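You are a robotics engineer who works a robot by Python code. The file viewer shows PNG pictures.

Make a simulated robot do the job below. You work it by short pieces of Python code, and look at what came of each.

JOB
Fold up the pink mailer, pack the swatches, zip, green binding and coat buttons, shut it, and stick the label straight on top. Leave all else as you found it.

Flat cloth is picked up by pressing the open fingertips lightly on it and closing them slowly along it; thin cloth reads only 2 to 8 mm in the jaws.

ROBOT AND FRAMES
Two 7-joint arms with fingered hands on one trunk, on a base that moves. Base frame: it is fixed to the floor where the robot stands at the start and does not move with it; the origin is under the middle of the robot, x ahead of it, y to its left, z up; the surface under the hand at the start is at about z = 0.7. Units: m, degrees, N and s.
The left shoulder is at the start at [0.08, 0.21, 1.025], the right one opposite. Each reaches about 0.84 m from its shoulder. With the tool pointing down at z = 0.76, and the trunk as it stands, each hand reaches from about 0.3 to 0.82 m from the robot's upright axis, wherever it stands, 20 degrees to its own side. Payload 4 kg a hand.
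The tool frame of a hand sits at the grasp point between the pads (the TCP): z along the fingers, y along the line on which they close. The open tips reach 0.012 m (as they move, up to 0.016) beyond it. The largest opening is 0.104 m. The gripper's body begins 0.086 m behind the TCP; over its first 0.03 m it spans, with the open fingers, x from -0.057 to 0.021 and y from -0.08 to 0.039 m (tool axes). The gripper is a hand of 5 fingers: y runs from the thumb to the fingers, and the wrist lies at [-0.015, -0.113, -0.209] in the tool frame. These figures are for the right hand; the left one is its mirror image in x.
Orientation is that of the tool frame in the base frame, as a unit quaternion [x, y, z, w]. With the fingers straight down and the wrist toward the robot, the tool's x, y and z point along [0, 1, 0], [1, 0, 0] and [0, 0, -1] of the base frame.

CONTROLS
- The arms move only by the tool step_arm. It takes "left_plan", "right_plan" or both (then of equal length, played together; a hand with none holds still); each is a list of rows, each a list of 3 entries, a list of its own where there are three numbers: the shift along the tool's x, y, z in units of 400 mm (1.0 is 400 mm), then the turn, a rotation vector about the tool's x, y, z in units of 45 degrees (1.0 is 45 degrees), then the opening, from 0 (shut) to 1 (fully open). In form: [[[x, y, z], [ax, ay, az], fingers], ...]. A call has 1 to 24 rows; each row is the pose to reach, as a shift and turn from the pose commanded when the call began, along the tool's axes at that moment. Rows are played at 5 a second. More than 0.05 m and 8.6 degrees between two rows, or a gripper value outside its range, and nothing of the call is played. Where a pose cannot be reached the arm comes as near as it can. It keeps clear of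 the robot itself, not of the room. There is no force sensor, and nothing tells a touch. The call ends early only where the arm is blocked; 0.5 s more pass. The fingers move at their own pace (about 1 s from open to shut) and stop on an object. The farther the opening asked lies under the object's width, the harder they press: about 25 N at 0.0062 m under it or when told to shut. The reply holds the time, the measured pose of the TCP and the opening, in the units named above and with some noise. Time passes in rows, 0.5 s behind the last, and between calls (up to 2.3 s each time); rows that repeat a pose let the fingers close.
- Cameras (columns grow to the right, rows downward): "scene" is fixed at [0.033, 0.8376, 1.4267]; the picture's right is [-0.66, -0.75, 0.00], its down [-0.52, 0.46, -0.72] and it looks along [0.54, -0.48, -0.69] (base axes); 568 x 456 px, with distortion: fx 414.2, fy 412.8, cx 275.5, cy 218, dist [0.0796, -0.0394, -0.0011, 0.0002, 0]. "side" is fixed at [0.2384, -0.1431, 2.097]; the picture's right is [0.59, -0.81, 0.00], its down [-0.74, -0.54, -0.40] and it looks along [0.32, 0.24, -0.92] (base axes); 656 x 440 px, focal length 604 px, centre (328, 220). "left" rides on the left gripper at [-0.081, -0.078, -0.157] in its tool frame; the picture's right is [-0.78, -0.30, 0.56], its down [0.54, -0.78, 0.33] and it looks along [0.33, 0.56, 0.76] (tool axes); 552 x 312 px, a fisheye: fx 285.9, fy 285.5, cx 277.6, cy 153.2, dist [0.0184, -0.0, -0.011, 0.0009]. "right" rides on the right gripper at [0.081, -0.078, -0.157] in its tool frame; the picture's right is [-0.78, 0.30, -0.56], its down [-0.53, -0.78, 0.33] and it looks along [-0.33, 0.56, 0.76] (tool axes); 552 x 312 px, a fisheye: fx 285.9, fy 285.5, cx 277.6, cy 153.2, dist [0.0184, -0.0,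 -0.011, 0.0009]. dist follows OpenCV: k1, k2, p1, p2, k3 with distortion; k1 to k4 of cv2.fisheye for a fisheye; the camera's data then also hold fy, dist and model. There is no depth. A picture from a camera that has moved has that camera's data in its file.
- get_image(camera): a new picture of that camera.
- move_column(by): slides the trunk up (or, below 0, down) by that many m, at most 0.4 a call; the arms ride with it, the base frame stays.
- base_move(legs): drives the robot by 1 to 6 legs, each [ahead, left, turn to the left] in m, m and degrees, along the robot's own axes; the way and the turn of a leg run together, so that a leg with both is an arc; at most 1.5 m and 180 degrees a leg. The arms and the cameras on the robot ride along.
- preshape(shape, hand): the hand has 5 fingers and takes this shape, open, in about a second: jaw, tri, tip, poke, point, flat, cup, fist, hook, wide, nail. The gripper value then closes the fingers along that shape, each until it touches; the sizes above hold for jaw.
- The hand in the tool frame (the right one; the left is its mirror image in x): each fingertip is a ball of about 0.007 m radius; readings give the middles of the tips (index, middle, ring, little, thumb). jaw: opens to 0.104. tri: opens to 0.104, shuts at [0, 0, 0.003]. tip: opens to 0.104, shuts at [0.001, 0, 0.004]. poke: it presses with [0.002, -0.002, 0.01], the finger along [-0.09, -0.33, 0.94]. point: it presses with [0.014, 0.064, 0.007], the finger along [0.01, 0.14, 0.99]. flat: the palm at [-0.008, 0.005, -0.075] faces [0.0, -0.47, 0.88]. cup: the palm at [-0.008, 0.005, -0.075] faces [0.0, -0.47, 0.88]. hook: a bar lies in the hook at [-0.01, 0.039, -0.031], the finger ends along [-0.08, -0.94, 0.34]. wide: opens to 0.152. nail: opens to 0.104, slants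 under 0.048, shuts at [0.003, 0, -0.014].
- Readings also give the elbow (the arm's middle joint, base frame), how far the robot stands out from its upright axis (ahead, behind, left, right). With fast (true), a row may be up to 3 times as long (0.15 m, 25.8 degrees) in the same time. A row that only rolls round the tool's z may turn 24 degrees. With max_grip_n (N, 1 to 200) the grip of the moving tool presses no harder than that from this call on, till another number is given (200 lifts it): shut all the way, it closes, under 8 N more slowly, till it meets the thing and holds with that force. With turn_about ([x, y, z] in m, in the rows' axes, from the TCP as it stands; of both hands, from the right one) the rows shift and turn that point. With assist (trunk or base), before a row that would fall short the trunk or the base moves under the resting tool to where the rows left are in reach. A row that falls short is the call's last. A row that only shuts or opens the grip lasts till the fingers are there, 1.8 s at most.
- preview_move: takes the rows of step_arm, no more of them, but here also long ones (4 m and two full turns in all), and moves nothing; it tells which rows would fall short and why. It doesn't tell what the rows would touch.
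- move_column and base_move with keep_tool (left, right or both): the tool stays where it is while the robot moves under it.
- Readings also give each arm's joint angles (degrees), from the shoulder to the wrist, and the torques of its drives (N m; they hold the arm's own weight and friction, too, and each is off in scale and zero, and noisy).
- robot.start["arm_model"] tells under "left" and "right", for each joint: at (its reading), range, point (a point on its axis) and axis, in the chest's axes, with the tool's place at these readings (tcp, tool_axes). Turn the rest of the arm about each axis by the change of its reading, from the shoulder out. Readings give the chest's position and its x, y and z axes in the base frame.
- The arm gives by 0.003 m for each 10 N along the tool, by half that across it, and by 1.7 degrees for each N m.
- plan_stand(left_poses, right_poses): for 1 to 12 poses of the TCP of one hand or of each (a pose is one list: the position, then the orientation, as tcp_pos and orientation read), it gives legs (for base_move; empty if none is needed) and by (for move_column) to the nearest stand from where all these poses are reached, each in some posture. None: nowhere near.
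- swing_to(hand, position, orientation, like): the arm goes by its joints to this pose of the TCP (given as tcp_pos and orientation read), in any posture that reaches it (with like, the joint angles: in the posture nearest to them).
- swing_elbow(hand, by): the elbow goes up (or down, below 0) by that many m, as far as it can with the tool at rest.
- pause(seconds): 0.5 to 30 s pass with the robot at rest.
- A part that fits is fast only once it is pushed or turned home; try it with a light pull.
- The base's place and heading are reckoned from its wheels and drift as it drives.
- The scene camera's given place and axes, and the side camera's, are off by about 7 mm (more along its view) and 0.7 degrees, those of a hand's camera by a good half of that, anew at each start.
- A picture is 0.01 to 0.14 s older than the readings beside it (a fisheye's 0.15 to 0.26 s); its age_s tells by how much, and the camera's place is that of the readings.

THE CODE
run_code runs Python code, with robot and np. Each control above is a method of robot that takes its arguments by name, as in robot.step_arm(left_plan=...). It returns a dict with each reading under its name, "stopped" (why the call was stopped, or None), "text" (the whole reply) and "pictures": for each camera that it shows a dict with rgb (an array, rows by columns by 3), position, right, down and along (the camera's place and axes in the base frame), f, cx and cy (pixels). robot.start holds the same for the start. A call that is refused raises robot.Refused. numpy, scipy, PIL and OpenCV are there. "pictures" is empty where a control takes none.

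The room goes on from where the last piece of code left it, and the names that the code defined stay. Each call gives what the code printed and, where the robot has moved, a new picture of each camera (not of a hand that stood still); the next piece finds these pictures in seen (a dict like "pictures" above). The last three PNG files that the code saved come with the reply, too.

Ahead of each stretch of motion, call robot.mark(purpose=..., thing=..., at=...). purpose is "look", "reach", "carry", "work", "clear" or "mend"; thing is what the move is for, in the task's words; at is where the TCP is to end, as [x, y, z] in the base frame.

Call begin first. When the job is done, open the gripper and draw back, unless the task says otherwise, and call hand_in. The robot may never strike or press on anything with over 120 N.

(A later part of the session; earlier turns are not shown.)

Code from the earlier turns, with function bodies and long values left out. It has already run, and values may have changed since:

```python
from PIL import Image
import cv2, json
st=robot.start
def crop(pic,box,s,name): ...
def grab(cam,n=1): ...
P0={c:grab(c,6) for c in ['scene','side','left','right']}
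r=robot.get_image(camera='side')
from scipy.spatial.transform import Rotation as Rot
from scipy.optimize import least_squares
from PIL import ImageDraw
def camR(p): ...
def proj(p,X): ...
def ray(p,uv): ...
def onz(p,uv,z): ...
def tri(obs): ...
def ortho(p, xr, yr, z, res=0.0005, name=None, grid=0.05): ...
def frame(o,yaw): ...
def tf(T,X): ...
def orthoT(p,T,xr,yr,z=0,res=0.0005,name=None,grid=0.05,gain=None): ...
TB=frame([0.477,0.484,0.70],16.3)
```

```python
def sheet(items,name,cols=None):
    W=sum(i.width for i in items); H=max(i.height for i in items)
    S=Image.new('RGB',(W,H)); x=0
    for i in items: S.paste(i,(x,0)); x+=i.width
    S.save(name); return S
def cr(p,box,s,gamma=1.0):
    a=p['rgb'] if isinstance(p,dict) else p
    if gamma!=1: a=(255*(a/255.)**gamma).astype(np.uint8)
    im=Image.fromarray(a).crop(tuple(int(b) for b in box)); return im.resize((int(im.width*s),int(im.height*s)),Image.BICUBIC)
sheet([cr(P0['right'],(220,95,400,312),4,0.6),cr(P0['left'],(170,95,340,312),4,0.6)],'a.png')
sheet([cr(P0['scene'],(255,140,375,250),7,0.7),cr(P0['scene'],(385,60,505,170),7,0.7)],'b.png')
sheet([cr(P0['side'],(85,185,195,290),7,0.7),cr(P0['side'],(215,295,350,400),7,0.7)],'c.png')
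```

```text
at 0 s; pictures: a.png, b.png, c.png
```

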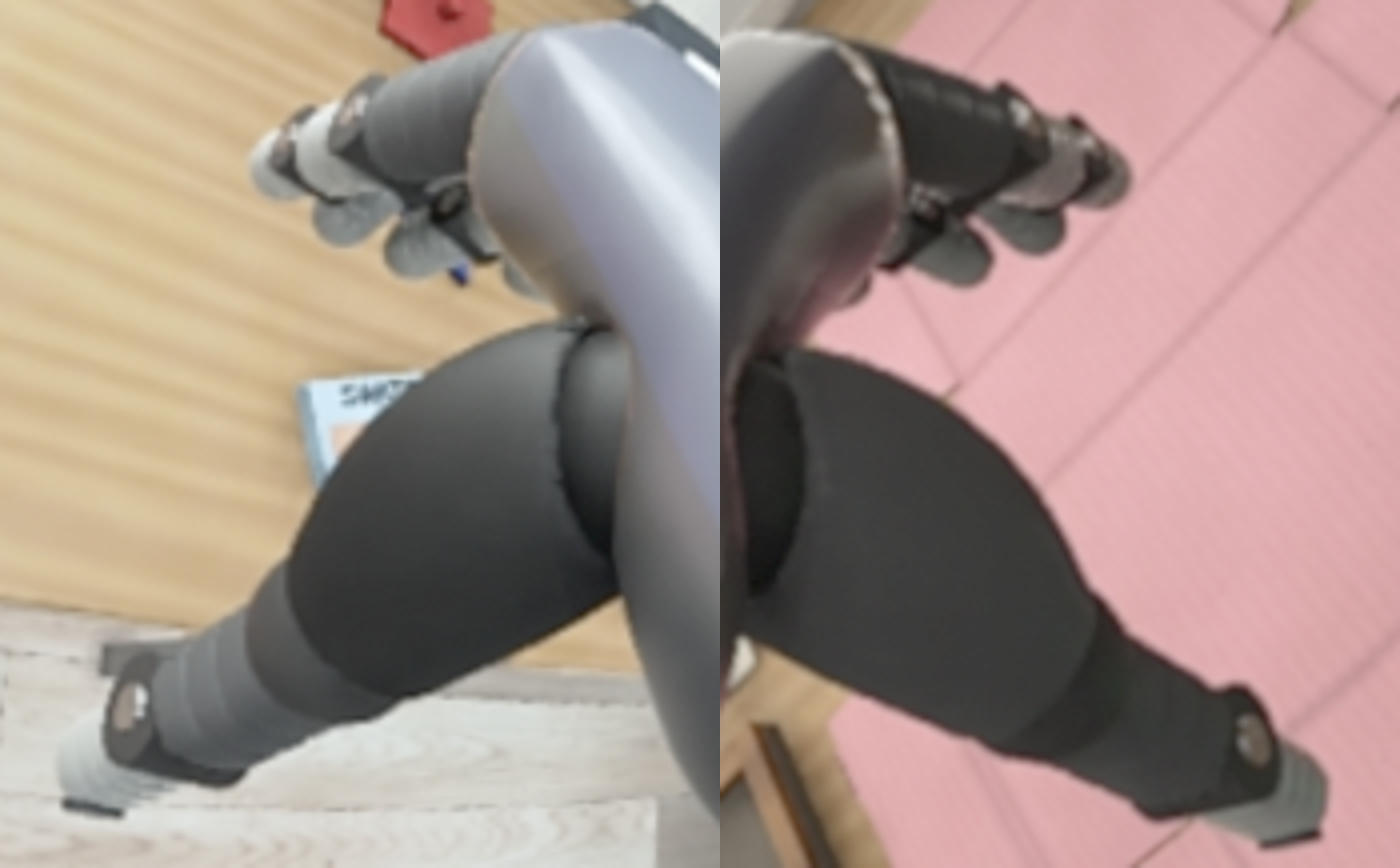

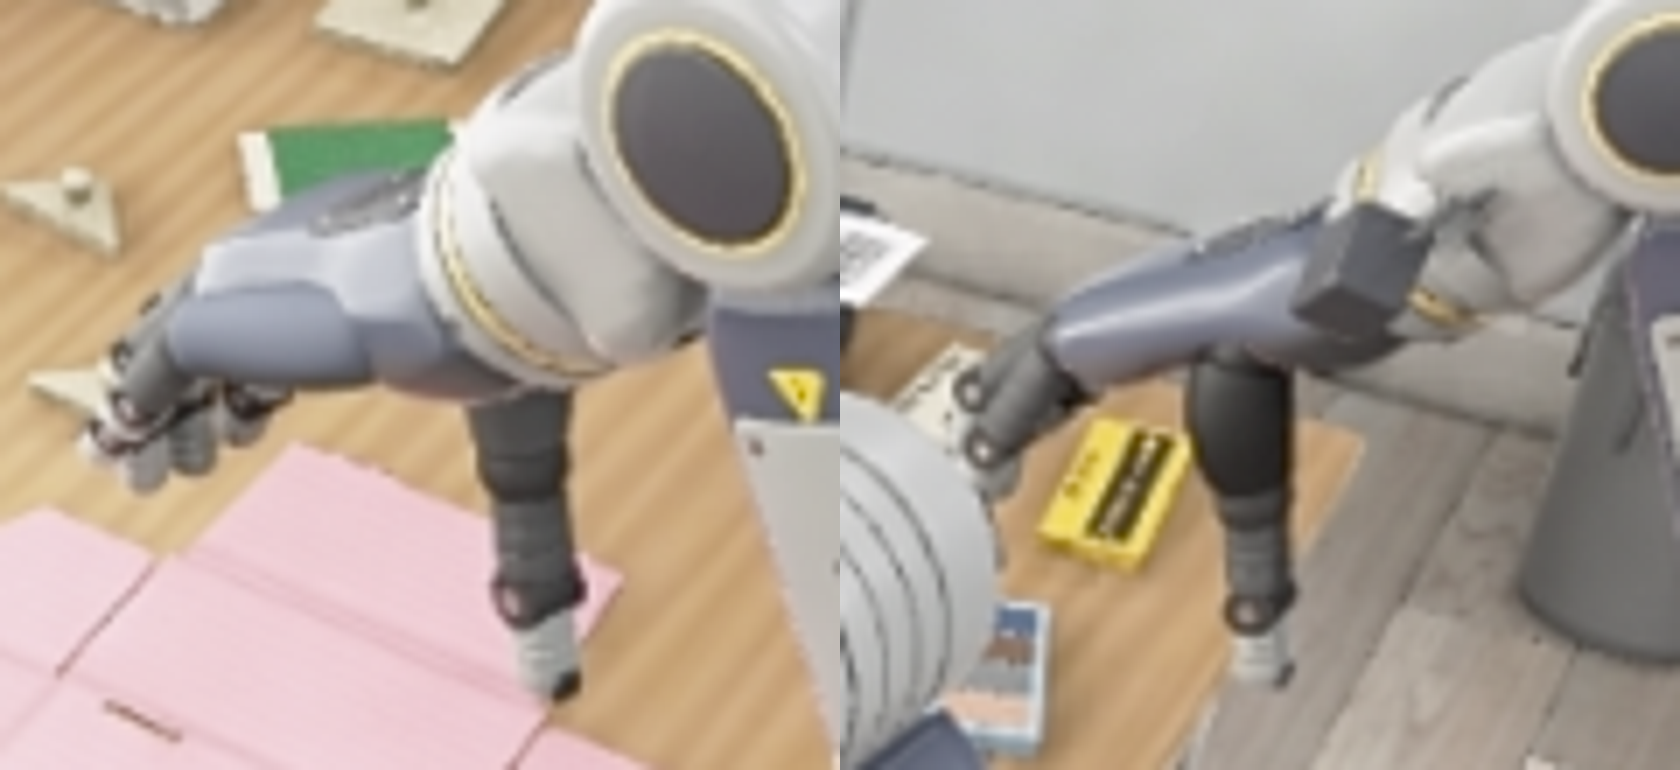

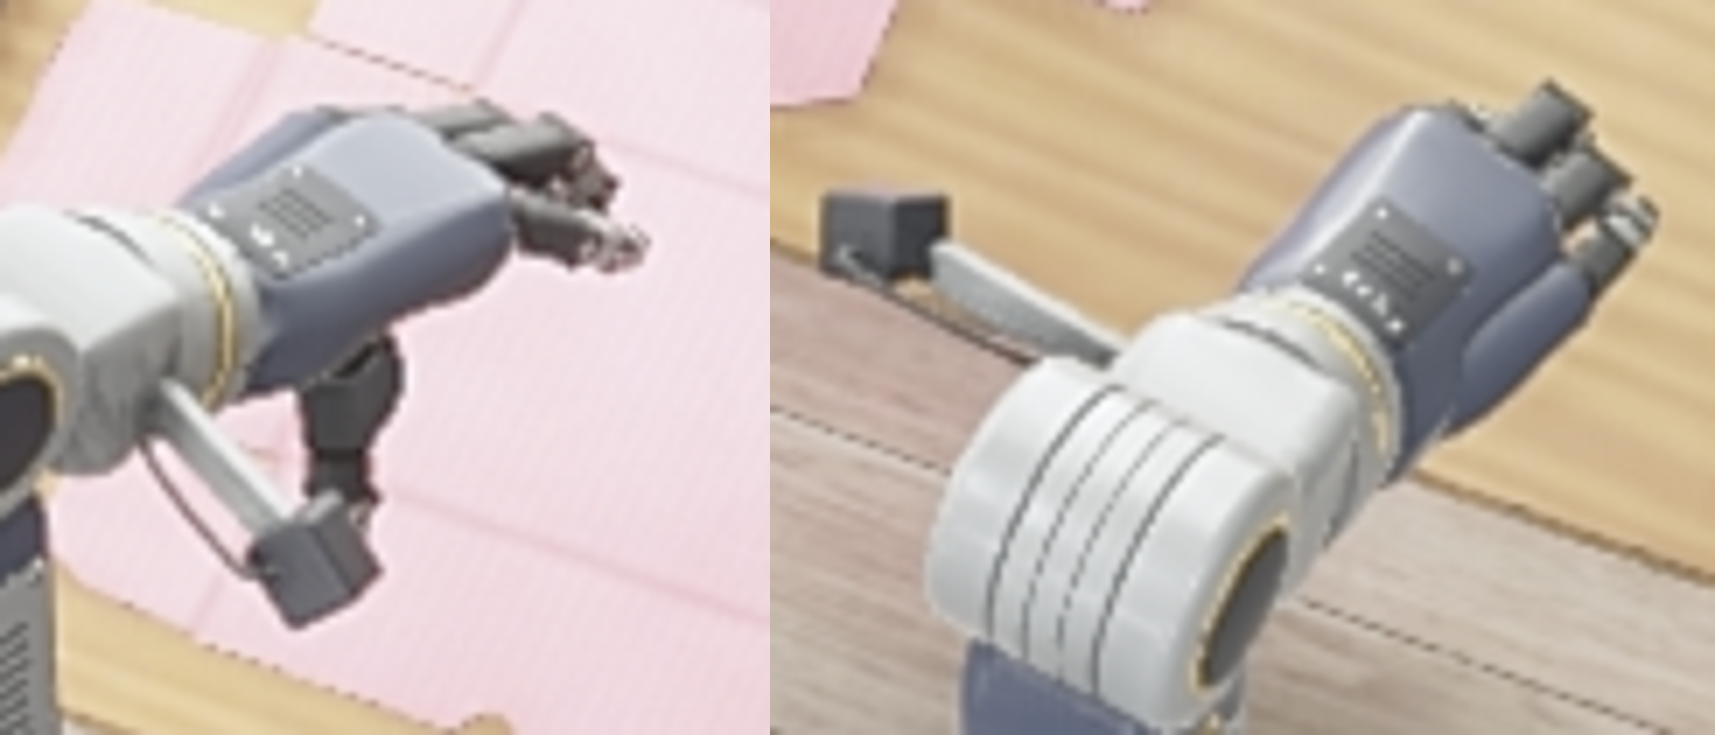

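```python
from scipy.ndimage import map_coordinates, gaussian_filter
def corr(p,d):
    # d: shift (camera axes, m) and rotation vector (camera axes, rad)
    R=camR(p); q=dict(p); q['position']=p['position']+R.T@d[:3]
    R2=Rot.from_rotvec(d[3:6]).as_matrix().T@R
    q['right'],q['down'],q['along']=R2; return q
G0=dict(xf=0.146,ye=0.183,yi=0.264,xi=0.0700,yd=0.167,yt=0.1005,xt=0.356,a=0.0745,xl=0.1455,xk=0.290,b=0.1155,yw=0.113,yl=0.1055,ys=0.1095,yo=0.191)
GK=list(G0)
# (kind, axis, key, sign, from, to)
SEG=[]
for s in (1,-1):
    SEG+=[('e',0,'xf',-1,s*0.02,s*0.105),('e',1,'ye',s,-0.122,-0.085),('e',1,'ye',s,0.085,0.122),('e',1,'yi',s,-0.016,0.016),
          ('e',0,'xi',1,s*0.21,s*0.25),('e',0,'xi',-1,s*0.21,s*0.25),('e',1,'yd',s,0.218,0.25),('e',1,'yt',s,0.298,0.332),('e',0,'xt',1,s*0.005,s*0.075),
          ('c',0,'a',1,s*0.005,s*0.1),('c',0,'a',-1,s*0.005,s*0.1),('c',0,'xl',1,s*0.005,s*0.095),('c',0,'xk',1,s*0.005,s*0.09),
          ('c',1,'b',s,-0.016,0.016),('c',1,'yw',s,0.085,0.135),('c',1,'yw',s,-0.135,-0.085),('c',1,'yl',s,0.16,0.27),
          ('s',1,'ys',s,0.029,0.05),('s',1,'ys',s,-0.05,-0.029),('c',1,'yo',s,-0.06,0.06)]
TH=0.002
def edge_obs(p,T,G,segs=SEG,w=0.008,step=0.006):
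    im=p['rgb'].astype(float); lum=im.mean(2)+1
    pink=(im[...,2]-im[...,1])/lum; red=(im[...,0]-im[...,1])/lum
    out=[]; H,W=lum.shape
    ss=np.linspace(-w,w,65)
    for sg in segs:
        kind,ax,key,sn,t0,t1=sg
        for t in np.linspace(t0,t1,max(3,int(abs(t1-t0)/step))):
            X=np.zeros((65,5,3)); X[...,ax]=sn*(G[key]+ss[:,None]); X[...,1-ax]=t+np.linspace(-0.003,0.003,5)[None]; X[...,2]=TH
            uv=proj(p,tf(T,X))
            if uv.min()<1 or uv[...,0].max()>W-2 or uv[...,1].max()>H-2: continue
            g=lambda A: map_coordinates(A,[uv[...,1],uv[...,0]],order=1).mean(1)
            pk=g(pink); L=g(lum); rd=g(red)
            if min(rd[:6].mean(),rd[-6:].mean())<0.05: continue
            if kind=='e':
                hi,lo=pk[:10].mean(),pk[-10:].mean()
                if hi<-0.03 or lo>-0.15: continue
                pb=g(im[...,2]-im[...,1]); hi,lo=pb[:10].mean(),pb[-10:].mean()
                i=np.argmax(pb<(hi+lo)/2)
                if i==0: continue
                s0=np.interp((hi+lo)/2,[pb[i],pb[i-1]],[ss[i],ss[i-1]])
            else:
                if min(pk[:6].mean(),pk[-6:].mean())<-0.03: continue
                ch=g(im[...,1]) if kind=='c' else g(im[...,2])
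                base=np.linspace(ch[:6].mean(),ch[-6:].mean(),65); dd=base-ch
                if dd.max()<3: continue
                wt=np.clip(dd-0.4*dd.max(),0,None); s0=(wt*ss).sum()/wt.sum()
            Y=np.zeros(3); Y[ax]=sn*(G[key]+s0); Y[1-ax]=t; Y[2]=TH
            out.append((sg,proj(p,tf(T,Y))))
    return out
def rays(p,UV): return np.array([ray(p,u) for u in UV])
def camrays(p,UV): return rays(p,UV)@camR(p).T
init={'side':frame([0.477-0.0015-0.001,0.484+0.005,0.699],15.9),'scene':frame([0.477-0.005,0.484+0.0005,0.699],16.25),'left':frame([0.477-0.002,0.484+0.005,0.699],16.3),'right':frame([0.476,0.487,0.699],16.3)}
OB={}
for c in init:
    T=init[c]
    for it in range(3):
        ob=edge_obs(P0[c],T,G0); D=rays(P0[c],[o[1] for o in ob])
        def f(x):
            Tt=frame([x[0],x[1],x[3]],x[2]); Xw=P0[c]['position']+D*((x[3]+TH-P0[c]['position'][2])/D[:,2])[:,None]
            Xb=tf(np.linalg.inv(Tt),Xw); return np.r_[[(o[0][3]*q[o[0][1]]-G0[o[0][2]])*1e3 for o,q in zip(ob,Xb)],(x[3]-0.7)*100]
        s=least_squares(f,[T[0,3],T[1,3],16.3,0.7],loss='soft_l1',f_scale=0.5); T=frame([s.x[0],s.x[1],s.x[3]],s.x[2])
    OB[c]=ob; print(c,len(ob),s.x.round(4),np.std(s.fun).round(2))
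```

```text
side 331 [ 0.4738  0.4886 16.8627  0.6993] 1.1
scene 372 [ 0.4712  0.4847 16.1139  0.698 ] 0.54
left 259 [ 0.4737  0.4879 16.2637  0.7025] 1.0
right 71 [ 0.4783  0.4882 16.3713  0.6995] 0.66
at 0 s; pictures: none, as the robot has not moved
```

```python
CAMS=['scene','side','left','right']
def pose(r,h):
    T=np.eye(4); T[:3,:3]=Rot.from_quat(r[h+'_orientation']).as_matrix(); T[:3,3]=r[h+'_tcp_pos']; return T
TL0,TR0=pose(st,'left'),pose(st,'right')
tipsL=np.array(st['left_fingertips']); tipsR=np.array(st['right_fingertips'])
ims=[]
def marks(p,box,s,pts,gamma=0.7,col=(0,255,0),lines=(),im=None):
    I=im or cr(p,box,s,gamma); d=ImageDraw.Draw(I); o=np.array([int(box[0]),int(box[1])])
    for X in pts:
        u=(proj(p,X)+0.5-o)*s; d.ellipse([u[0]-2,u[1]-2,u[0]+2,u[1]+2],fill=col)
    for Ln in lines:
        Ln=np.asarray(Ln); Q=np.concatenate([np.linspace(Ln[i],Ln[i+1],8) for i in range(len(Ln)-1)])
        u=(proj(p,Q)+0.5-o)*s
        if np.abs(u).max()<1e4: d.line([tuple(q) for q in u],fill=col)
    return I
A=[marks(P0['right'],(220,100,340,312),4,tf(TR0,tipsR)),marks(P0['left'],(215,100,335,312),4,tf(TL0,tipsL))]
sheet(A,'a.png')
sheet([marks(P0['scene'],(255,160,355,250),7,tf(TL0,tipsL)),marks(P0['scene'],(385,80,465,170),7,tf(TR0,tipsR))],'b.png')
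sheet([marks(P0['side'],(105,190,190,280),7,np.vstack([tf(TL0,tipsL),P0['left']['position']])),marks(P0['side'],(215,295,350,370),6,np.vstack([tf(TR0,tipsR),P0['right']['position']]))],'c.png')
```

```text
at 0 s; pictures: a.png, b.png, c.png
```

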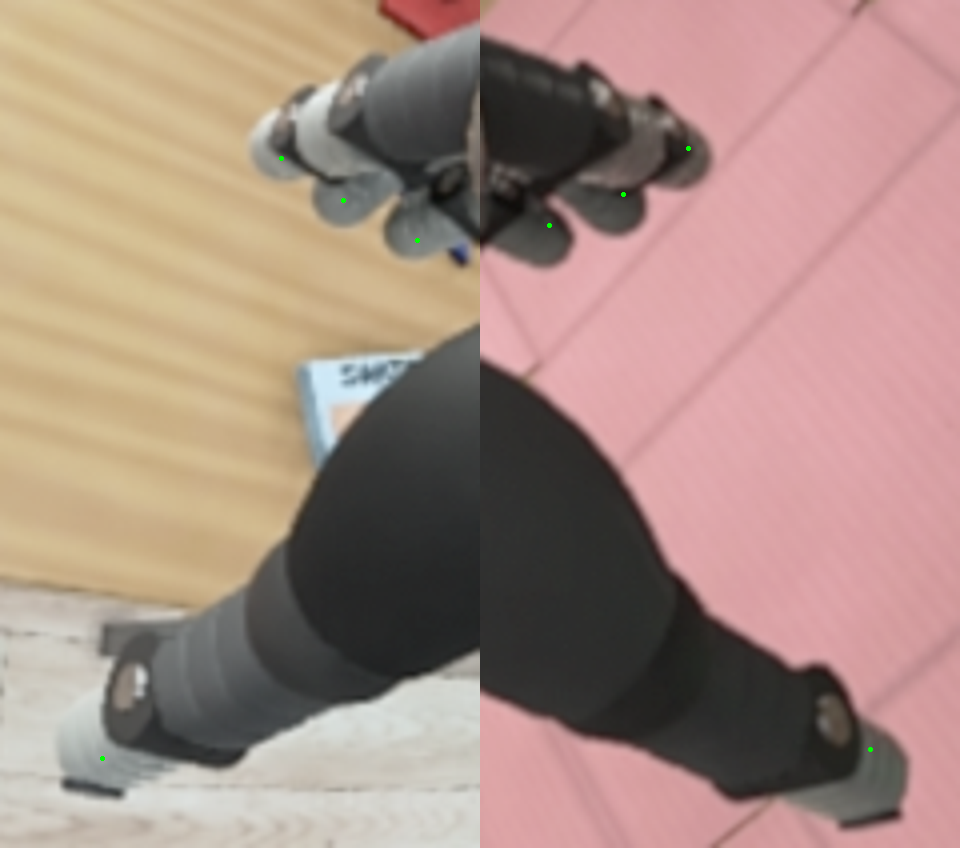

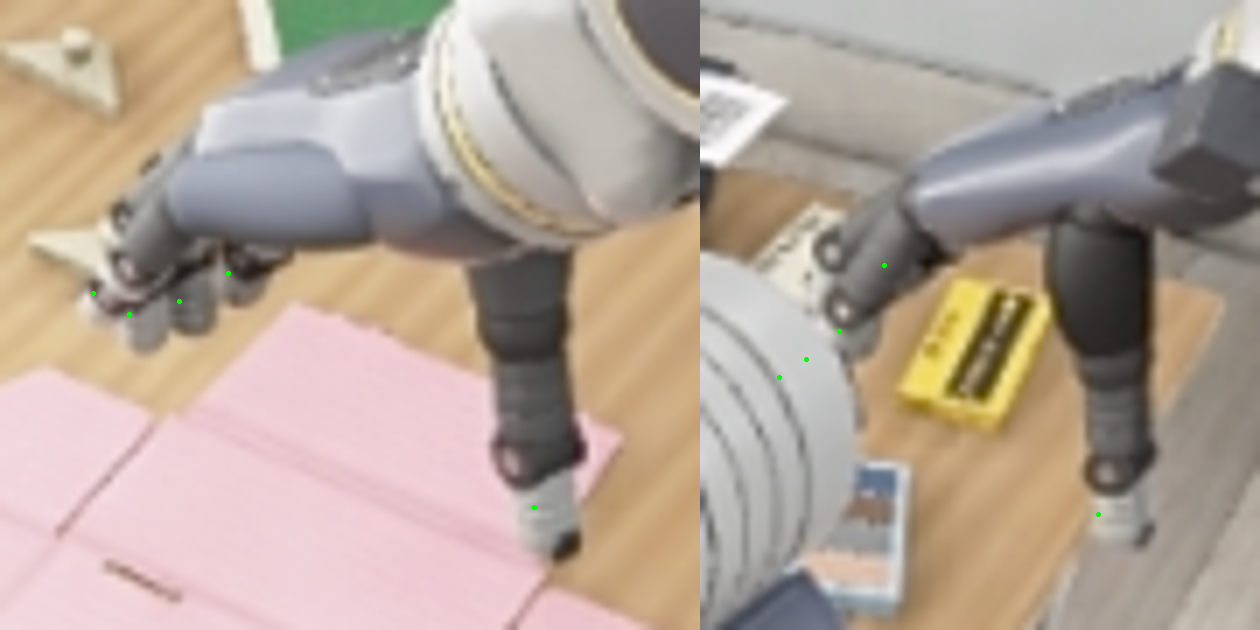

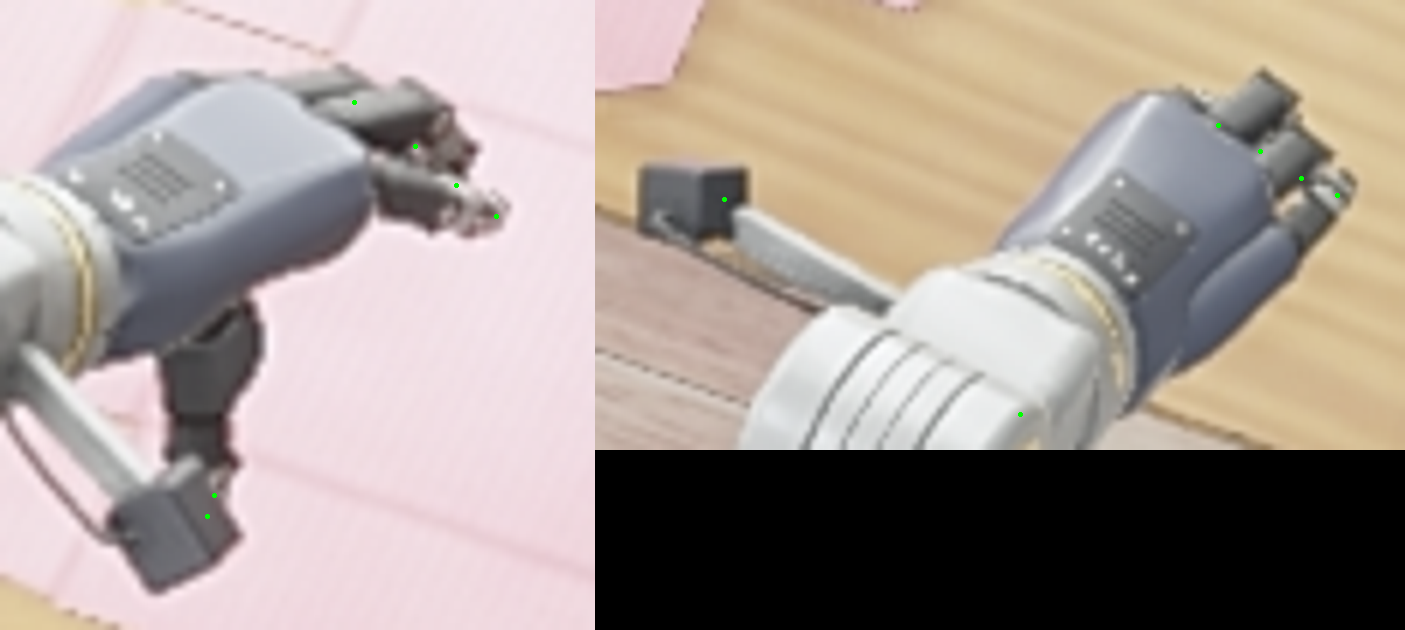

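```python
def px(u,v,o,s,off=0): return np.array([(u-off)/s+o[0]-0.5,v/s+o[1]-0.5])
TIPOBS=[('right',tf(TR0,[0.006,0.0587,0.003]),px(279,151,(220,100),4),1),('right',tf(TR0,[-0.011,0.059,0.004]),px(343,197,(220,100),4),1),('right',tf(TR0,[-0.028,0.06,0]),px(415,229,(220,100),4),1),('right',tf(TR0,[0,-0.0593,0.002]),px(98,748,(220,100),4),2.5),
('left',tf(TL0,[-0.006,0.0587,0.003]),px(682,158,(215,100),4,480),1),('left',tf(TL0,[0.011,0.059,0.004]),px(617,206,(215,100),4,480),1),('left',tf(TL0,[0.028,0.06,0]),px(543,237,(215,100),4,480),1),('left',tf(TL0,[0,-0.0593,0.002]),px(865,777,(215,100),4,480),2.5),
('scene',tf(TL0,[0.011,0.059,0.004]),px(143,330,(255,160),7),0.7),('scene',tf(TL0,[0.028,0.06,0]),px(192,313,(255,160),7),0.7),('scene',tf(TL0,[0.043,0.057,-0.019]),px(243,285,(255,160),7),0.7),('scene',tf(TL0,[0,-0.0593,0.002]),px(548,530,(255,160),7),0.8),('scene',tf(TR0,[0,-0.0593,0.002]),px(1120,525,(385,80),7,700),0.8)]
CR={c:camrays(P0[c],[o[1] for o in OB[c]]) for c in CAMS}
SIG={'scene':[.004,.004,.008,.008,.008,.008],'side':[.004,.004,.008,.008,.008,.008],'left':[.0025,.0025,.0035,.005,.005,.005],'right':[.0025,.0025,.0035,.005,.005,.005]}
def f(x):
    T=frame([x[0],x[1],x[3]],x[2]); Ti=np.linalg.inv(T); G=dict(zip(GK,x[4:4+len(GK)])); res=[]; Q={}
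    for i,c in enumerate(CAMS):
        d=x[4+len(GK)+6*i:][:6]; q=Q[c]=corr(P0[c],d); D=CR[c]@camR(q)
        Xb=tf(Ti,q['position']+D*((x[3]+TH-q['position'][2])/D[:,2])[:,None])
        res+=[(o[0][3]*b[o[0][1]]-G[o[0][2]])/0.001 for o,b in zip(OB[c],Xb)]
        res+=list(d/np.array(SIG[c]))
    for c,X,uv,sg in TIPOBS: res+=list((proj(Q[c],X)-uv)/sg)
    res.append((x[3]-0.7)/0.02)
    return np.array(res)
x0=np.r_[0.474,0.487,16.3,0.7,[G0[k] for k in GK],np.zeros(24)]
s=least_squares(f,x0,loss='soft_l1',x_scale=np.r_[.001,.001,.1,.001,np.ones(len(GK)+24)*.001])
cov=np.linalg.inv(s.jac.T@s.jac)
print(s.x[:4].round(4),np.sqrt(np.diag(cov))[:4].round(4)); G=dict(zip(GK,s.x[4:4+len(GK)].round(4))); print(G)
CC={c:s.x[4+len(GK)+6*i:][:6] for i,c in enumerate(CAMS)}
for c in CAMS: print(c,(CC[c]*1e3).round(1))
print(np.std(s.fun),s.fun[-27:].round(1))
TB=frame([s.x[0],s.x[1],s.x[3]],s.x[2]); TB0=TB.copy()
Q0={c:corr(P0[c],CC[c]) for c in CAMS}
# hand joints (right hand, tool frame)
Ri=np.linalg.inv(TR0)
for n,a,b in [('thumb IP cap',px(128,687,(220,100),4),px(1108,470,(385,80),7,700)),('index PIP cap',px(350,95,(220,100),4),px(840,305,(385,80),7,700))]:
    X,e=tri([(Q0['right'],a),(Q0['scene'],b)]); print(n,tf(Ri,X).round(4),e)
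# nail line on plane x=0 of the tool
def onplane(p,uv,T,ax,val):
    Ti=np.linalg.inv(T); o=tf(Ti,p['position']); d=Ti[:3,:3]@ray(p,uv); return o+d*(val-o[ax])/d[ax]
for uv in [(63,783),(123,793)]:
    print([onplane(Q0['right'],px(*uv,(220,100),4),TR0,0,x).round(4) for x in (-0.005,0,0.005)])
for uv in [(901,815),(840,825)]:
    print([onplane(Q0['left'],px(*uv,(215,100),4,480),TL0,0,-x).round(4) for x in (-0.005,0,0.005)])
```

```text
[ 0.4769  0.4873 16.3251  0.6998] [0.0012 0.001  0.1327 0.002 ]
{'xf': np.float64(0.1468), 'ye': np.float64(0.1836), 'yi': np.float64(0.264), 'xi': np.float64(0.0705), 'yd': np.float64(0.1674), 'yt': np.float64(0.1008), 'xt': np.float64(0.3563), 'a': np.float64(0.0743), 'xl': np.float64(0.1455), 'xk': np.float64(0.2906), 'b': np.float64(0.1159), 'yw': np.float64(0.1126), 'yl': np.float64(0.1046), 'ys': np.float64(0.1097), 'yo': np.float64(0.1904)}
scene [-1.  -3.2  0.6 -0.1 -5.2 -1.6]
side [-0.9  1.4 -2.4 -0.2  2.9  9.4]
left [ 0.9 -2.   3.5 -0.4 -0.  -1.2]
right [ 0.1  0.5 -2.1 -3.1  2.1 -0.9]
1.1723665555321767 [  0.3  -0.2  -0.5   0.   -0.1   0.5   0.2   0.2  -0.4  -0.5   0.3  -0.5
  -0.    0.4  -0.   -0.2  11.3  -3.4  -8.9   3.2 -26.7   4.2   1.   -1.
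   0.6   0.1  -0. ]
thumb IP cap [ 0.0105 -0.053  -0.0204] [array([0.1, 0.8]), array([-0.2, -0. ])]
index PIP cap [ 0.0156  0.045  -0.0362] [array([ 1. , -1.1]), array([0.1, 0.4])]
[array([-0.005 , -0.0649,  0.0205]), array([ 0.    , -0.0657,  0.0102]), array([ 0.005 , -0.0666, -0.0001])]
[array([-0.005 , -0.0646, -0.0003]), array([ 0.    , -0.0654, -0.0094]), array([ 0.005 , -0.0663, -0.0185])]
[array([ 0.005 , -0.0661,  0.0188]), array([ 0.    , -0.0667,  0.0088]), array([-0.005 , -0.0672, -0.0013])]
[array([ 0.005 , -0.0654, -0.0012]), array([ 0.   , -0.066, -0.01 ]), array([-0.005 , -0.0666, -0.0189])]
at 0 s; pictures: none, as the robot has not moved
```

```python
TIPOBS[8]=('scene',tf(TL0,[0.028,0.06,0]),px(143,330,(255,160),7),0.7)
TIPOBS[9]=('scene',tf(TL0,[0.011,0.059,0.004]),px(192,313,(255,160),7),0.7)
TIPOBS[10]=('scene',tf(TL0,[-0.006,0.0587,0.003]),px(243,285,(255,160),7),0.7)
s=least_squares(f,s.x,loss='soft_l1',x_scale=np.r_[.001,.001,.1,.001,np.ones(len(GK)+24)*.001])
print(s.x[:4].round(4),s.fun[-11:].round(1)); G={k:float(v) for k,v in zip(GK,s.x[4:4+len(GK)].round(4))}; print(G)
CC={c:s.x[4+len(GK)+6*i:][:6] for i,c in enumerate(CAMS)}
TB=frame([s.x[0],s.x[1],s.x[3]],s.x[2]); TB0=TB.copy(); Q0={c:corr(P0[c],CC[c]) for c in CAMS}
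print(list(robot.get_image(camera='side').keys()))
AM=st['arm_model']
def rodr(a,t):
    K=np.array([[0,-a[2],a[1]],[a[2],0,-a[0]],[-a[1],a[0],0]]); return np.eye(3)+np.sin(t)*K+(1-np.cos(t))*K@K
ARM={}
for h in ('left','right'):
    m=AM[h]; ax=np.array(m['axis']); ax/=np.linalg.norm(ax,axis=1)[:,None]
    R=np.array(m['tool_axes']).T; u,_,vt=np.linalg.svd(R)
    ARM[h]=dict(at=np.array(m['at']),rng=np.array(m['range']),pt=np.array(m['point']),ax=ax,tcp=np.array(m['tcp']),R=u@vt)
def fk(h,q):
    m=ARM[h]; R=np.eye(3); t=np.zeros(3); P=[];A=[]
    for i in range(7):
        P.append(R@m['pt'][i]+t); A.append(R@m['ax'][i])
        Ri=rodr(m['ax'][i],np.radians(q[i]-m['at'][i])); t=t+R@(m['pt'][i]-Ri@m['pt'][i]); R=R@Ri
    T=np.eye(4); T[:3,:3]=R@m['R']; T[:3,3]=R@m['tcp']+t
    return T,np.array(P),np.array(A)
def jac(T,P,A): return np.vstack([np.cross(A,T[:3,3]-P).T,A.T])
def ik(h,Tc,q0,it=80,center=0.0):
    q=np.array(q0,float); rng=ARM[h]['rng']; mid=rng.mean(1); half=(rng[:,1]-rng[:,0])/2
    for k in range(it):
        T,P,A=fk(h,q); e=np.r_[Tc[:3,3]-T[:3,3],0.3*Rot.from_matrix(Tc[:3,:3]@T[:3,:3].T).as_rotvec()]
        if np.linalg.norm(e)<2e-4 and (center==0 or k>40): break
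        J=jac(T,P,A); J[3:]*=0.3; Ji=J.T@np.linalg.inv(J@J.T+2e-4*np.eye(6)); dq=Ji@e
        if center and k<40: dq+=(np.eye(7)-Ji@J)@(-center*((q-mid)/half)**5)
        dq*=min(1,0.25/(np.abs(dq).max()+1e-9)); q=np.clip(q+np.degrees(dq),rng[:,0],rng[:,1])
    return q,np.linalg.norm(e)
def ori(yaw,tilt=0,roll=0):
    # yaw about the vertical; tilt: fingers swing toward the tool's +y; roll: fingers swing toward the tool's +x
    R0=np.array([[0,1,0],[1,0,0],[0,0,-1.]])
    return Rot.from_euler('z',yaw,degrees=True).as_matrix()@R0@Rot.from_euler('y',roll,degrees=True).as_matrix()@Rot.from_euler('x',-tilt,degrees=True).as_matrix()
def PZ(p,R,at=(0,0,0)):
    T=np.eye(4); T[:3,:3]=R; T[:3,3]=np.array(p,float)-R@np.array(at,float); return T
THUMB=np.array([0,-0.0593,0.002]); NAIL=np.array([0,-0.0662,0.0095])
tests=[('a1','right',PZ((-0.13,-0.06,-0.012),ori(40,60),THUMB)),('a2','right',PZ((-0.05,-0.06,0.055),ori(40,45),THUMB)),
('b0','left',PZ((0.13,0.04,0.012),ori(-45))),('b1','left',PZ((0.0,0.04,0.012),ori(-45))),
('c','right',PZ((0.19,-0.15,0),ori(55,50),NAIL)),('c90','right',PZ((0.11,-0.185,0),ori(80,45),NAIL)),('d','right',PZ((-0.07,-0.23,-0.01),ori(20,60),THUMB)),
('e0','right',PZ((0,-0.2,0.14),ori(90))),('e1','right',PZ((0,-0.115,0.03),ori(90))),('hook','right',PZ((0.26,-0.05,0.14),ori(0,10)))]
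for d,col in [(0.464,0.05),(0.464,0.15),(0.43,0.1)]:
    print('d',d,'col',col)
    Tcb=frame([d,0,0.7-1.026-col],0)
    for n,h,T in tests:
        q,e=ik(h,Tcb@T,ARM[h]['at'],center=0.5); _,Pp,_=fk(h,q)
        print('  ',n,q.round(0),round(e,4),'elbow',(Pp[3]+[0,0,1.026+col]).round(2),'wrist',(Pp[5]+[0,0,1.026+col]).round(2))
```

```text
[ 0.4759  0.4863 16.3192  0.7017] [ 0.1  0.2  0.4  0.6 -0.3  0.1  0.3 -0.4  0.3  0.3  0.1]
{'xf': 0.1462, 'ye': 0.1828, 'yi': 0.263, 'xi': 0.0702, 'yd': 0.1668, 'yt': 0.1004, 'xt': 0.3549, 'a': 0.074, 'xl': 0.145, 'xk': 0.2894, 'b': 0.1154, 'yw': 0.1122, 'yl': 0.1042, 'ys': 0.1092, 'yo': 0.1896}
['stopped', 'text', 'taken', 'pictures']
d 0.464 col 0.05
   a1 [-21. -34.   7. 102. -41.  39.  42.] 0.0 elbow [-0.1  -0.28  0.84] wrist [ 0.18 -0.21  0.75]
   a2 [-48. -17.  34. 114.  62. -29. -52.] 0.0 elbow [ 0.   -0.28  0.79] wrist [ 0.28 -0.19  0.87]
   b0 [ 20.  49. -59.  67.  50. -60. -15.] 0.0 elbow [0.28 0.3  0.87] wrist [0.52 0.13 0.92]
   b1 [ 39.  30. -70.  99.  34. -71.  -6.] 0.0 elbow [0.18 0.31 0.82] wrist [0.39 0.13 0.92]
   c [   4.   44.   26.   36.   72.  -74. -102.] 0.0 elbow [ 0.27 -0.22  0.85] wrist [ 0.55 -0.32  0.8 ]
   c90 [  21.   47.   -9.   32.   87.  -95. -102.] 0.0 elbow [ 0.27 -0.29  0.86] wrist [ 0.56 -0.37  0.82]
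   d [-26. -33.  33.  98. -31.  39.  46.] 0.0 elbow [-0.08 -0.28  0.83] wrist [ 0.2  -0.32  0.75]
   e0 [ 55.  72. -76.  85. 103. -85. -62.] 0.0 elbow [ 0.22 -0.46  0.98] wrist [ 0.48 -0.31  1.05]
   e1 [ 36.  39. -52.  83.  66. -93. -65.] 0.0 elbow [ 0.22 -0.33  0.84] wrist [ 0.48 -0.23  0.94]
   hook [-31.  62.  35.  52. -34. -60.   3.] 0.0 elbow [ 0.29 -0.07  0.92] wrist [ 0.58 -0.06  1.03]
d 0.464 col 0.15
   a1 [ -9. -25.   2.  78. -42.  55.  33.] 0.0 elbow [-0.07 -0.23  0.91] wrist [ 0.18 -0.21  0.75]
   a2 [-84. -30.  46.  96.  -8.   8.  29.] 0.0 elbow [ 0.05 -0.37  0.92] wrist [ 0.28 -0.19  0.87]
   b0 [ 14.  42. -54.  53.  49. -48. -26.] 0.0 elbow [0.26 0.27 0.95] wrist [0.52 0.13 0.92]
   b1 [ 36.  16. -62.  85.  28. -58. -22.] 0.0 elbow [0.13 0.27 0.89] wrist [0.39 0.13 0.92]
   c [  17.   56.   39.    2.   62.  -68. -133.] 0.115 elbow [ 0.31 -0.27  1.  ] wrist [ 0.56 -0.36  0.85]
   c90 [  23.   61.   30.    2.   46.  -88. -131.] 0.13 elbow [ 0.32 -0.3   1.02] wrist [ 0.56 -0.42  0.9 ]
   d [-17. -22.  30.  74. -36.  55.  38.] 0.0 elbow [-0.04 -0.24  0.9 ] wrist [ 0.2  -0.32  0.75]
   e0 [ 54.  53. -71.  80.  85. -87. -71.] 0.0 elbow [ 0.2  -0.41  0.99] wrist [ 0.48 -0.31  1.05]
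   e1 [  5.  24.  -4.  71.  38. -95. -88.] 0.0 elbow [ 0.18 -0.22  0.89] wrist [ 0.48 -0.23  0.94]
   hook [-29.  54.  32.  44. -32. -47.   9.] 0.0 elbow [ 0.28 -0.09  0.99] wrist [ 0.58 -0.06  1.03]
d 0.43 col 0.1
   a1 [ -6. -36.   0.  93. -46.  52.  37.] 0.0 elbow [-0.11 -0.23  0.89] wrist [ 0.15 -0.21  0.75]
   a2 [-76. -36.  38. 110.  14.   0.   7.] 0.0 elbow [ 0.02 -0.39  0.89] wrist [ 0.25 -0.19  0.87]
   b0 [ 23.  39. -59.  70.  43. -57. -16.] 0.0 elbow [0.24 0.29 0.89] wrist [0.49 0.13 0.92]
   b1 [ 41.  10. -63.  99.  23. -69. -22.] 0.0 elbow [0.1  0.25 0.83] wrist [0.36 0.13 0.92]
   c [   4.   38.   27.   37.   75.  -75. -108.] 0.0 elbow [ 0.25 -0.21  0.88] wrist [ 0.52 -0.32  0.8 ]
   c90 [  23.   40.   -9.   34.   86.  -95. -107.] 0.0 elbow [ 0.24 -0.28  0.88] wrist [ 0.52 -0.37  0.82]
   d [ -8. -31.  24.  89. -40.  53.  45.] 0.0 elbow [-0.09 -0.23  0.88] wrist [ 0.17 -0.32  0.75]
   e0 [ 62.  64. -80.  92.  97. -83. -64.] 0.0 elbow [ 0.19 -0.46  0.99] wrist [ 0.45 -0.31  1.05]
   e1 [  17.   21.  -19.   86.   45. -101.  -78.] 0.0 elbow [ 0.16 -0.24  0.84] wrist [ 0.45 -0.23  0.94]
   hook [-35.  52.  36.  61. -31. -59.   4.] 0.0 elbow [ 0.26 -0.07  0.93] wrist [ 0.54 -0.06  1.03]
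at 0 s; pictures: none, as the robot has not moved
```

```python
from scipy.interpolate import PchipInterpolator
from scipy.spatial.transform import Slerp
np.set_printoptions(suppress=True,linewidth=160,precision=4)
LAST=dict(st); CMD={h:pose(st,h) for h in ('left','right')}; GR={'left':1.0,'right':1.0}; LOG=[]
def take(r,sync=False):
    global LAST
    LAST=r; LOG.append({k:v for k,v in r.items() if k!='pictures'})
    if sync:
        for h in CMD: CMD[h]=pose(r,h)
    return r
def extra(r):
    keys=('t:','left_','right_','trunk travel','robot x','stands out','chest ')
    return [l for l in r['text'].split('\n') if not l.startswith(keys)]
def show(r=None,hands=('left','right'),T=None):
    r=r or LAST; Ti=np.linalg.inv(TB if T is None else T)
    print('t',r['t'],'stopped',r['stopped'],extra(r))
    for h in hands:
        M=pose(r,h); e=Ti[:3,:3]@(M[:3,3]-CMD[h][:3,3]); a=np.degrees(Rot.from_matrix(M[:3,:3]@CMD[h][:3,:3].T).magnitude())
        print(' ',h,'tcp',tf(Ti,M[:3,3]).round(4),'err mm',(e*1e3).round(1),'deg %.1f'%a,'w',r[h+'_grip_width'],'q',np.round(r[h+'_joint angles']).astype(int),'tau',np.round(r[h+'_joint torques'],1))
def tipsB(h,r=None):
    r=r or LAST; return tf(np.linalg.inv(TB)@pose(r,h),np.array(r[h+'_fingertips']))
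def arc_leg(dx,dy,th):
    t=np.radians(th)
    if abs(t)<1e-6: return [dx,dy,th]
    V=np.array([[np.sin(t),-(1-np.cos(t))],[1-np.cos(t),np.sin(t)]])/t; v=np.linalg.solve(V,[dx,dy]); return [float(v[0]),float(v[1]),float(th)]
goal=tf(TB,[-0.594,0,0]); print(goal)
robot.mark(purpose='reach',thing='pink mailer',at=[float(v) for v in tf(TB,[0.015,0.045,0.012])])
r=take(robot.base_move(legs=[arc_leg(goal[0],goal[1],16.4)]),True); print(r['text'])
r=take(robot.move_column(by=0.05),True); show(); print(r['robot x, y, heading'],r['chest position'])
```

```text
[-0.0942  0.3194  0.7017]
t: 2.7
left_tcp_pos: [0.167, 0.8435, 0.9149]
left_orientation: [0.595, 0.804, -0.002, 0.001]
left_grip_width: 0.1034
left_shape: jaw
left_fingertips: [[-0.0062, 0.0584, 0.0035], [0.011, 0.0591, 0.0039], [0.0276, 0.0605, -0.0005], [0.043, 0.0569, -0.0192], [-0.0007, -0.0589, 0.0016]]
left_joint angles: [69.3, 58.8, -25.2, 105.5, 56.5, -115.4, -4.0]
left_joint torques: [-0.62, 12.0, 2.72, 2.65, -0.02, 0.9, 0.08]
left_elbow: [-0.0702, 0.7814, 0.8548]
right_tcp_pos: [0.2981, 0.4861, 0.8934]
right_orientation: [0.595, 0.804, -0.002, 0.001]
right_grip_width: 0.1036
right_shape: jaw
right_fingertips: [[0.0061, 0.0579, 0.0032], [-0.0106, 0.0592, 0.004], [-0.0279, 0.0592, 0.0003], [-0.0436, 0.0577, -0.0195], [0.0002, -0.0588, 0.0019]]
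right_joint angles: [-61.6, 53.9, 18.5, 102.4, -46.3, -115.4, 11.5]
right_joint torques: [0.1, 12.03, -1.13, 2.19, -0.17, 0.79, -0.03]
right_elbow: [0.0871, 0.3627, 0.8325]
trunk travel left (down, up): [-0.4, 0.44]
robot x, y, heading: [-0.0936, 0.3099, 17.0]
stands out: [0.5, 0.27, 0.517, 0.298]
chest position: [-0.0915, 0.313, 1.0247]
chest axes: [[0.9561, 0.293, -0.0018], [-0.293, 0.9561, -0.0023], [0.001, 0.0028, 1.0]]
t 3.9 stopped None []
  left tcp [-0.1961  0.4298  0.2611] err mm [0. 0. 0.] deg 0.0 w 0.1034 q [  69   59  -25  106   56 -115   -4] tau [-0.7 12.4  3.1  2.1  0.1  0.8  0.1]
  right tcp [-0.1714  0.0491  0.2417] err mm [0. 0. 0.] deg 0.0 w 0.1036 q [ -62   54   19  102  -46 -115   11] tau [ 0.1 12.3 -1.5  1.7 -0.3  0.7 -0. ]
[-0.0936, 0.3099, 17.0] [-0.0921, 0.3144, 1.0744]
at 4 s; pictures: scene, right, left, side
```

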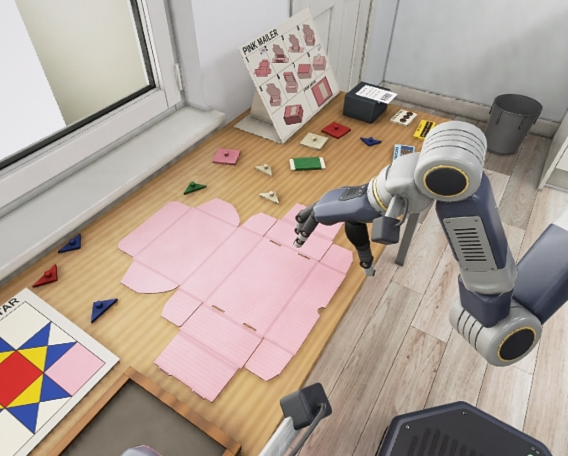

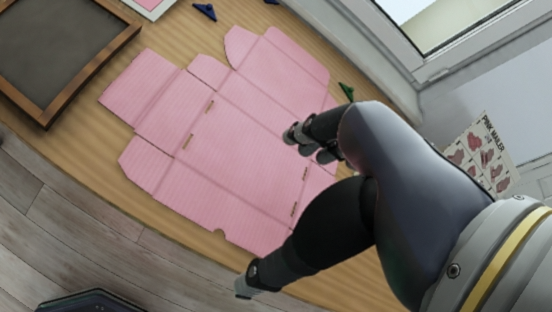

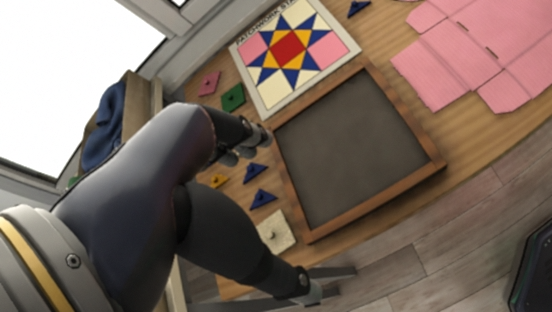

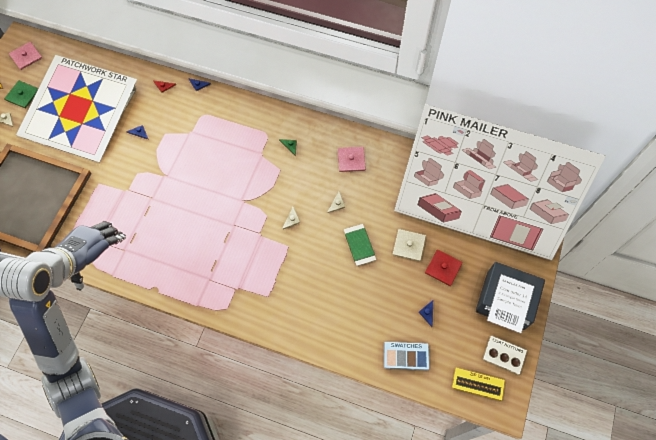

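```python
TW=np.eye(4)  # wheels' frame <- frame of the fixed cameras
def mv(p,T):
    q=dict(p); q['position']=tf(T,p['position'])
    for k in ('right','down','along'): q[k]=T[:3,:3]@np.array(p[k],float)
    return q
def cal(c,p):
    q=corr(p,CC[c]); return mv(q,TW) if c in('scene','side') else q
def snap(cams=CAMS,n=3):
    global RAW,Q
    RAW={c:grab(c,n) for c in cams}; Q={c:cal(c,RAW[c]) for c in cams}; return Q
def fit_blank(q,T,segs=SEG,its=3,freez=True):
    for it in range(its):
        ob=edge_obs(q,T,G,segs); D=rays(q,[o[1] for o in ob]); z0=T[2,3]
        def f(x):
            Tt=frame([x[0],x[1],x[3]],x[2]); Xb=tf(np.linalg.inv(Tt),q['position']+D*((x[3]+TH-q['position'][2])/D[:,2])[:,None])
            return np.r_[[(o[0][3]*b[o[0][1]]-G[o[0][2]])*1e3 for o,b in zip(ob,Xb)],(x[3]-z0)*(100 if freez else 1e5)]
        s=least_squares(f,[T[0,3],T[1,3],np.degrees(np.arctan2(T[1,0],T[0,0])),z0],loss='soft_l1',f_scale=0.5,x_scale=[.001,.001,.1,.001]); T=frame([s.x[0],s.x[1],s.x[3]],s.x[2])
    return T,ob,s
snap(n=5); P1=RAW; R1=LAST; OB1={}
for c in CAMS:
    T,ob,s=fit_blank(Q[c],TB); OB1[c]=ob; print(c,len(ob),s.x.round(4),np.std(s.fun).round(2))
A=[marks(Q['scene'],(285,195,395,285),7,tf(pose(LAST,'right'),tipsR)),marks(Q['side'],(40,205,140,300),7,tf(pose(LAST,'right'),tipsR))]
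sheet(A,'a.png')
```

```text
scene 364 [ 0.4759  0.4862 16.3168  0.7016] 0.47
side 358 [ 0.4759  0.4866 16.2756  0.7014] 0.36
left 101 [ 0.4737  0.4865 16.7245  0.6997] 0.4
right 291 [ 0.4761  0.4831 16.6631  0.6994] 1.24
at 4 s; pictures: a.png
```

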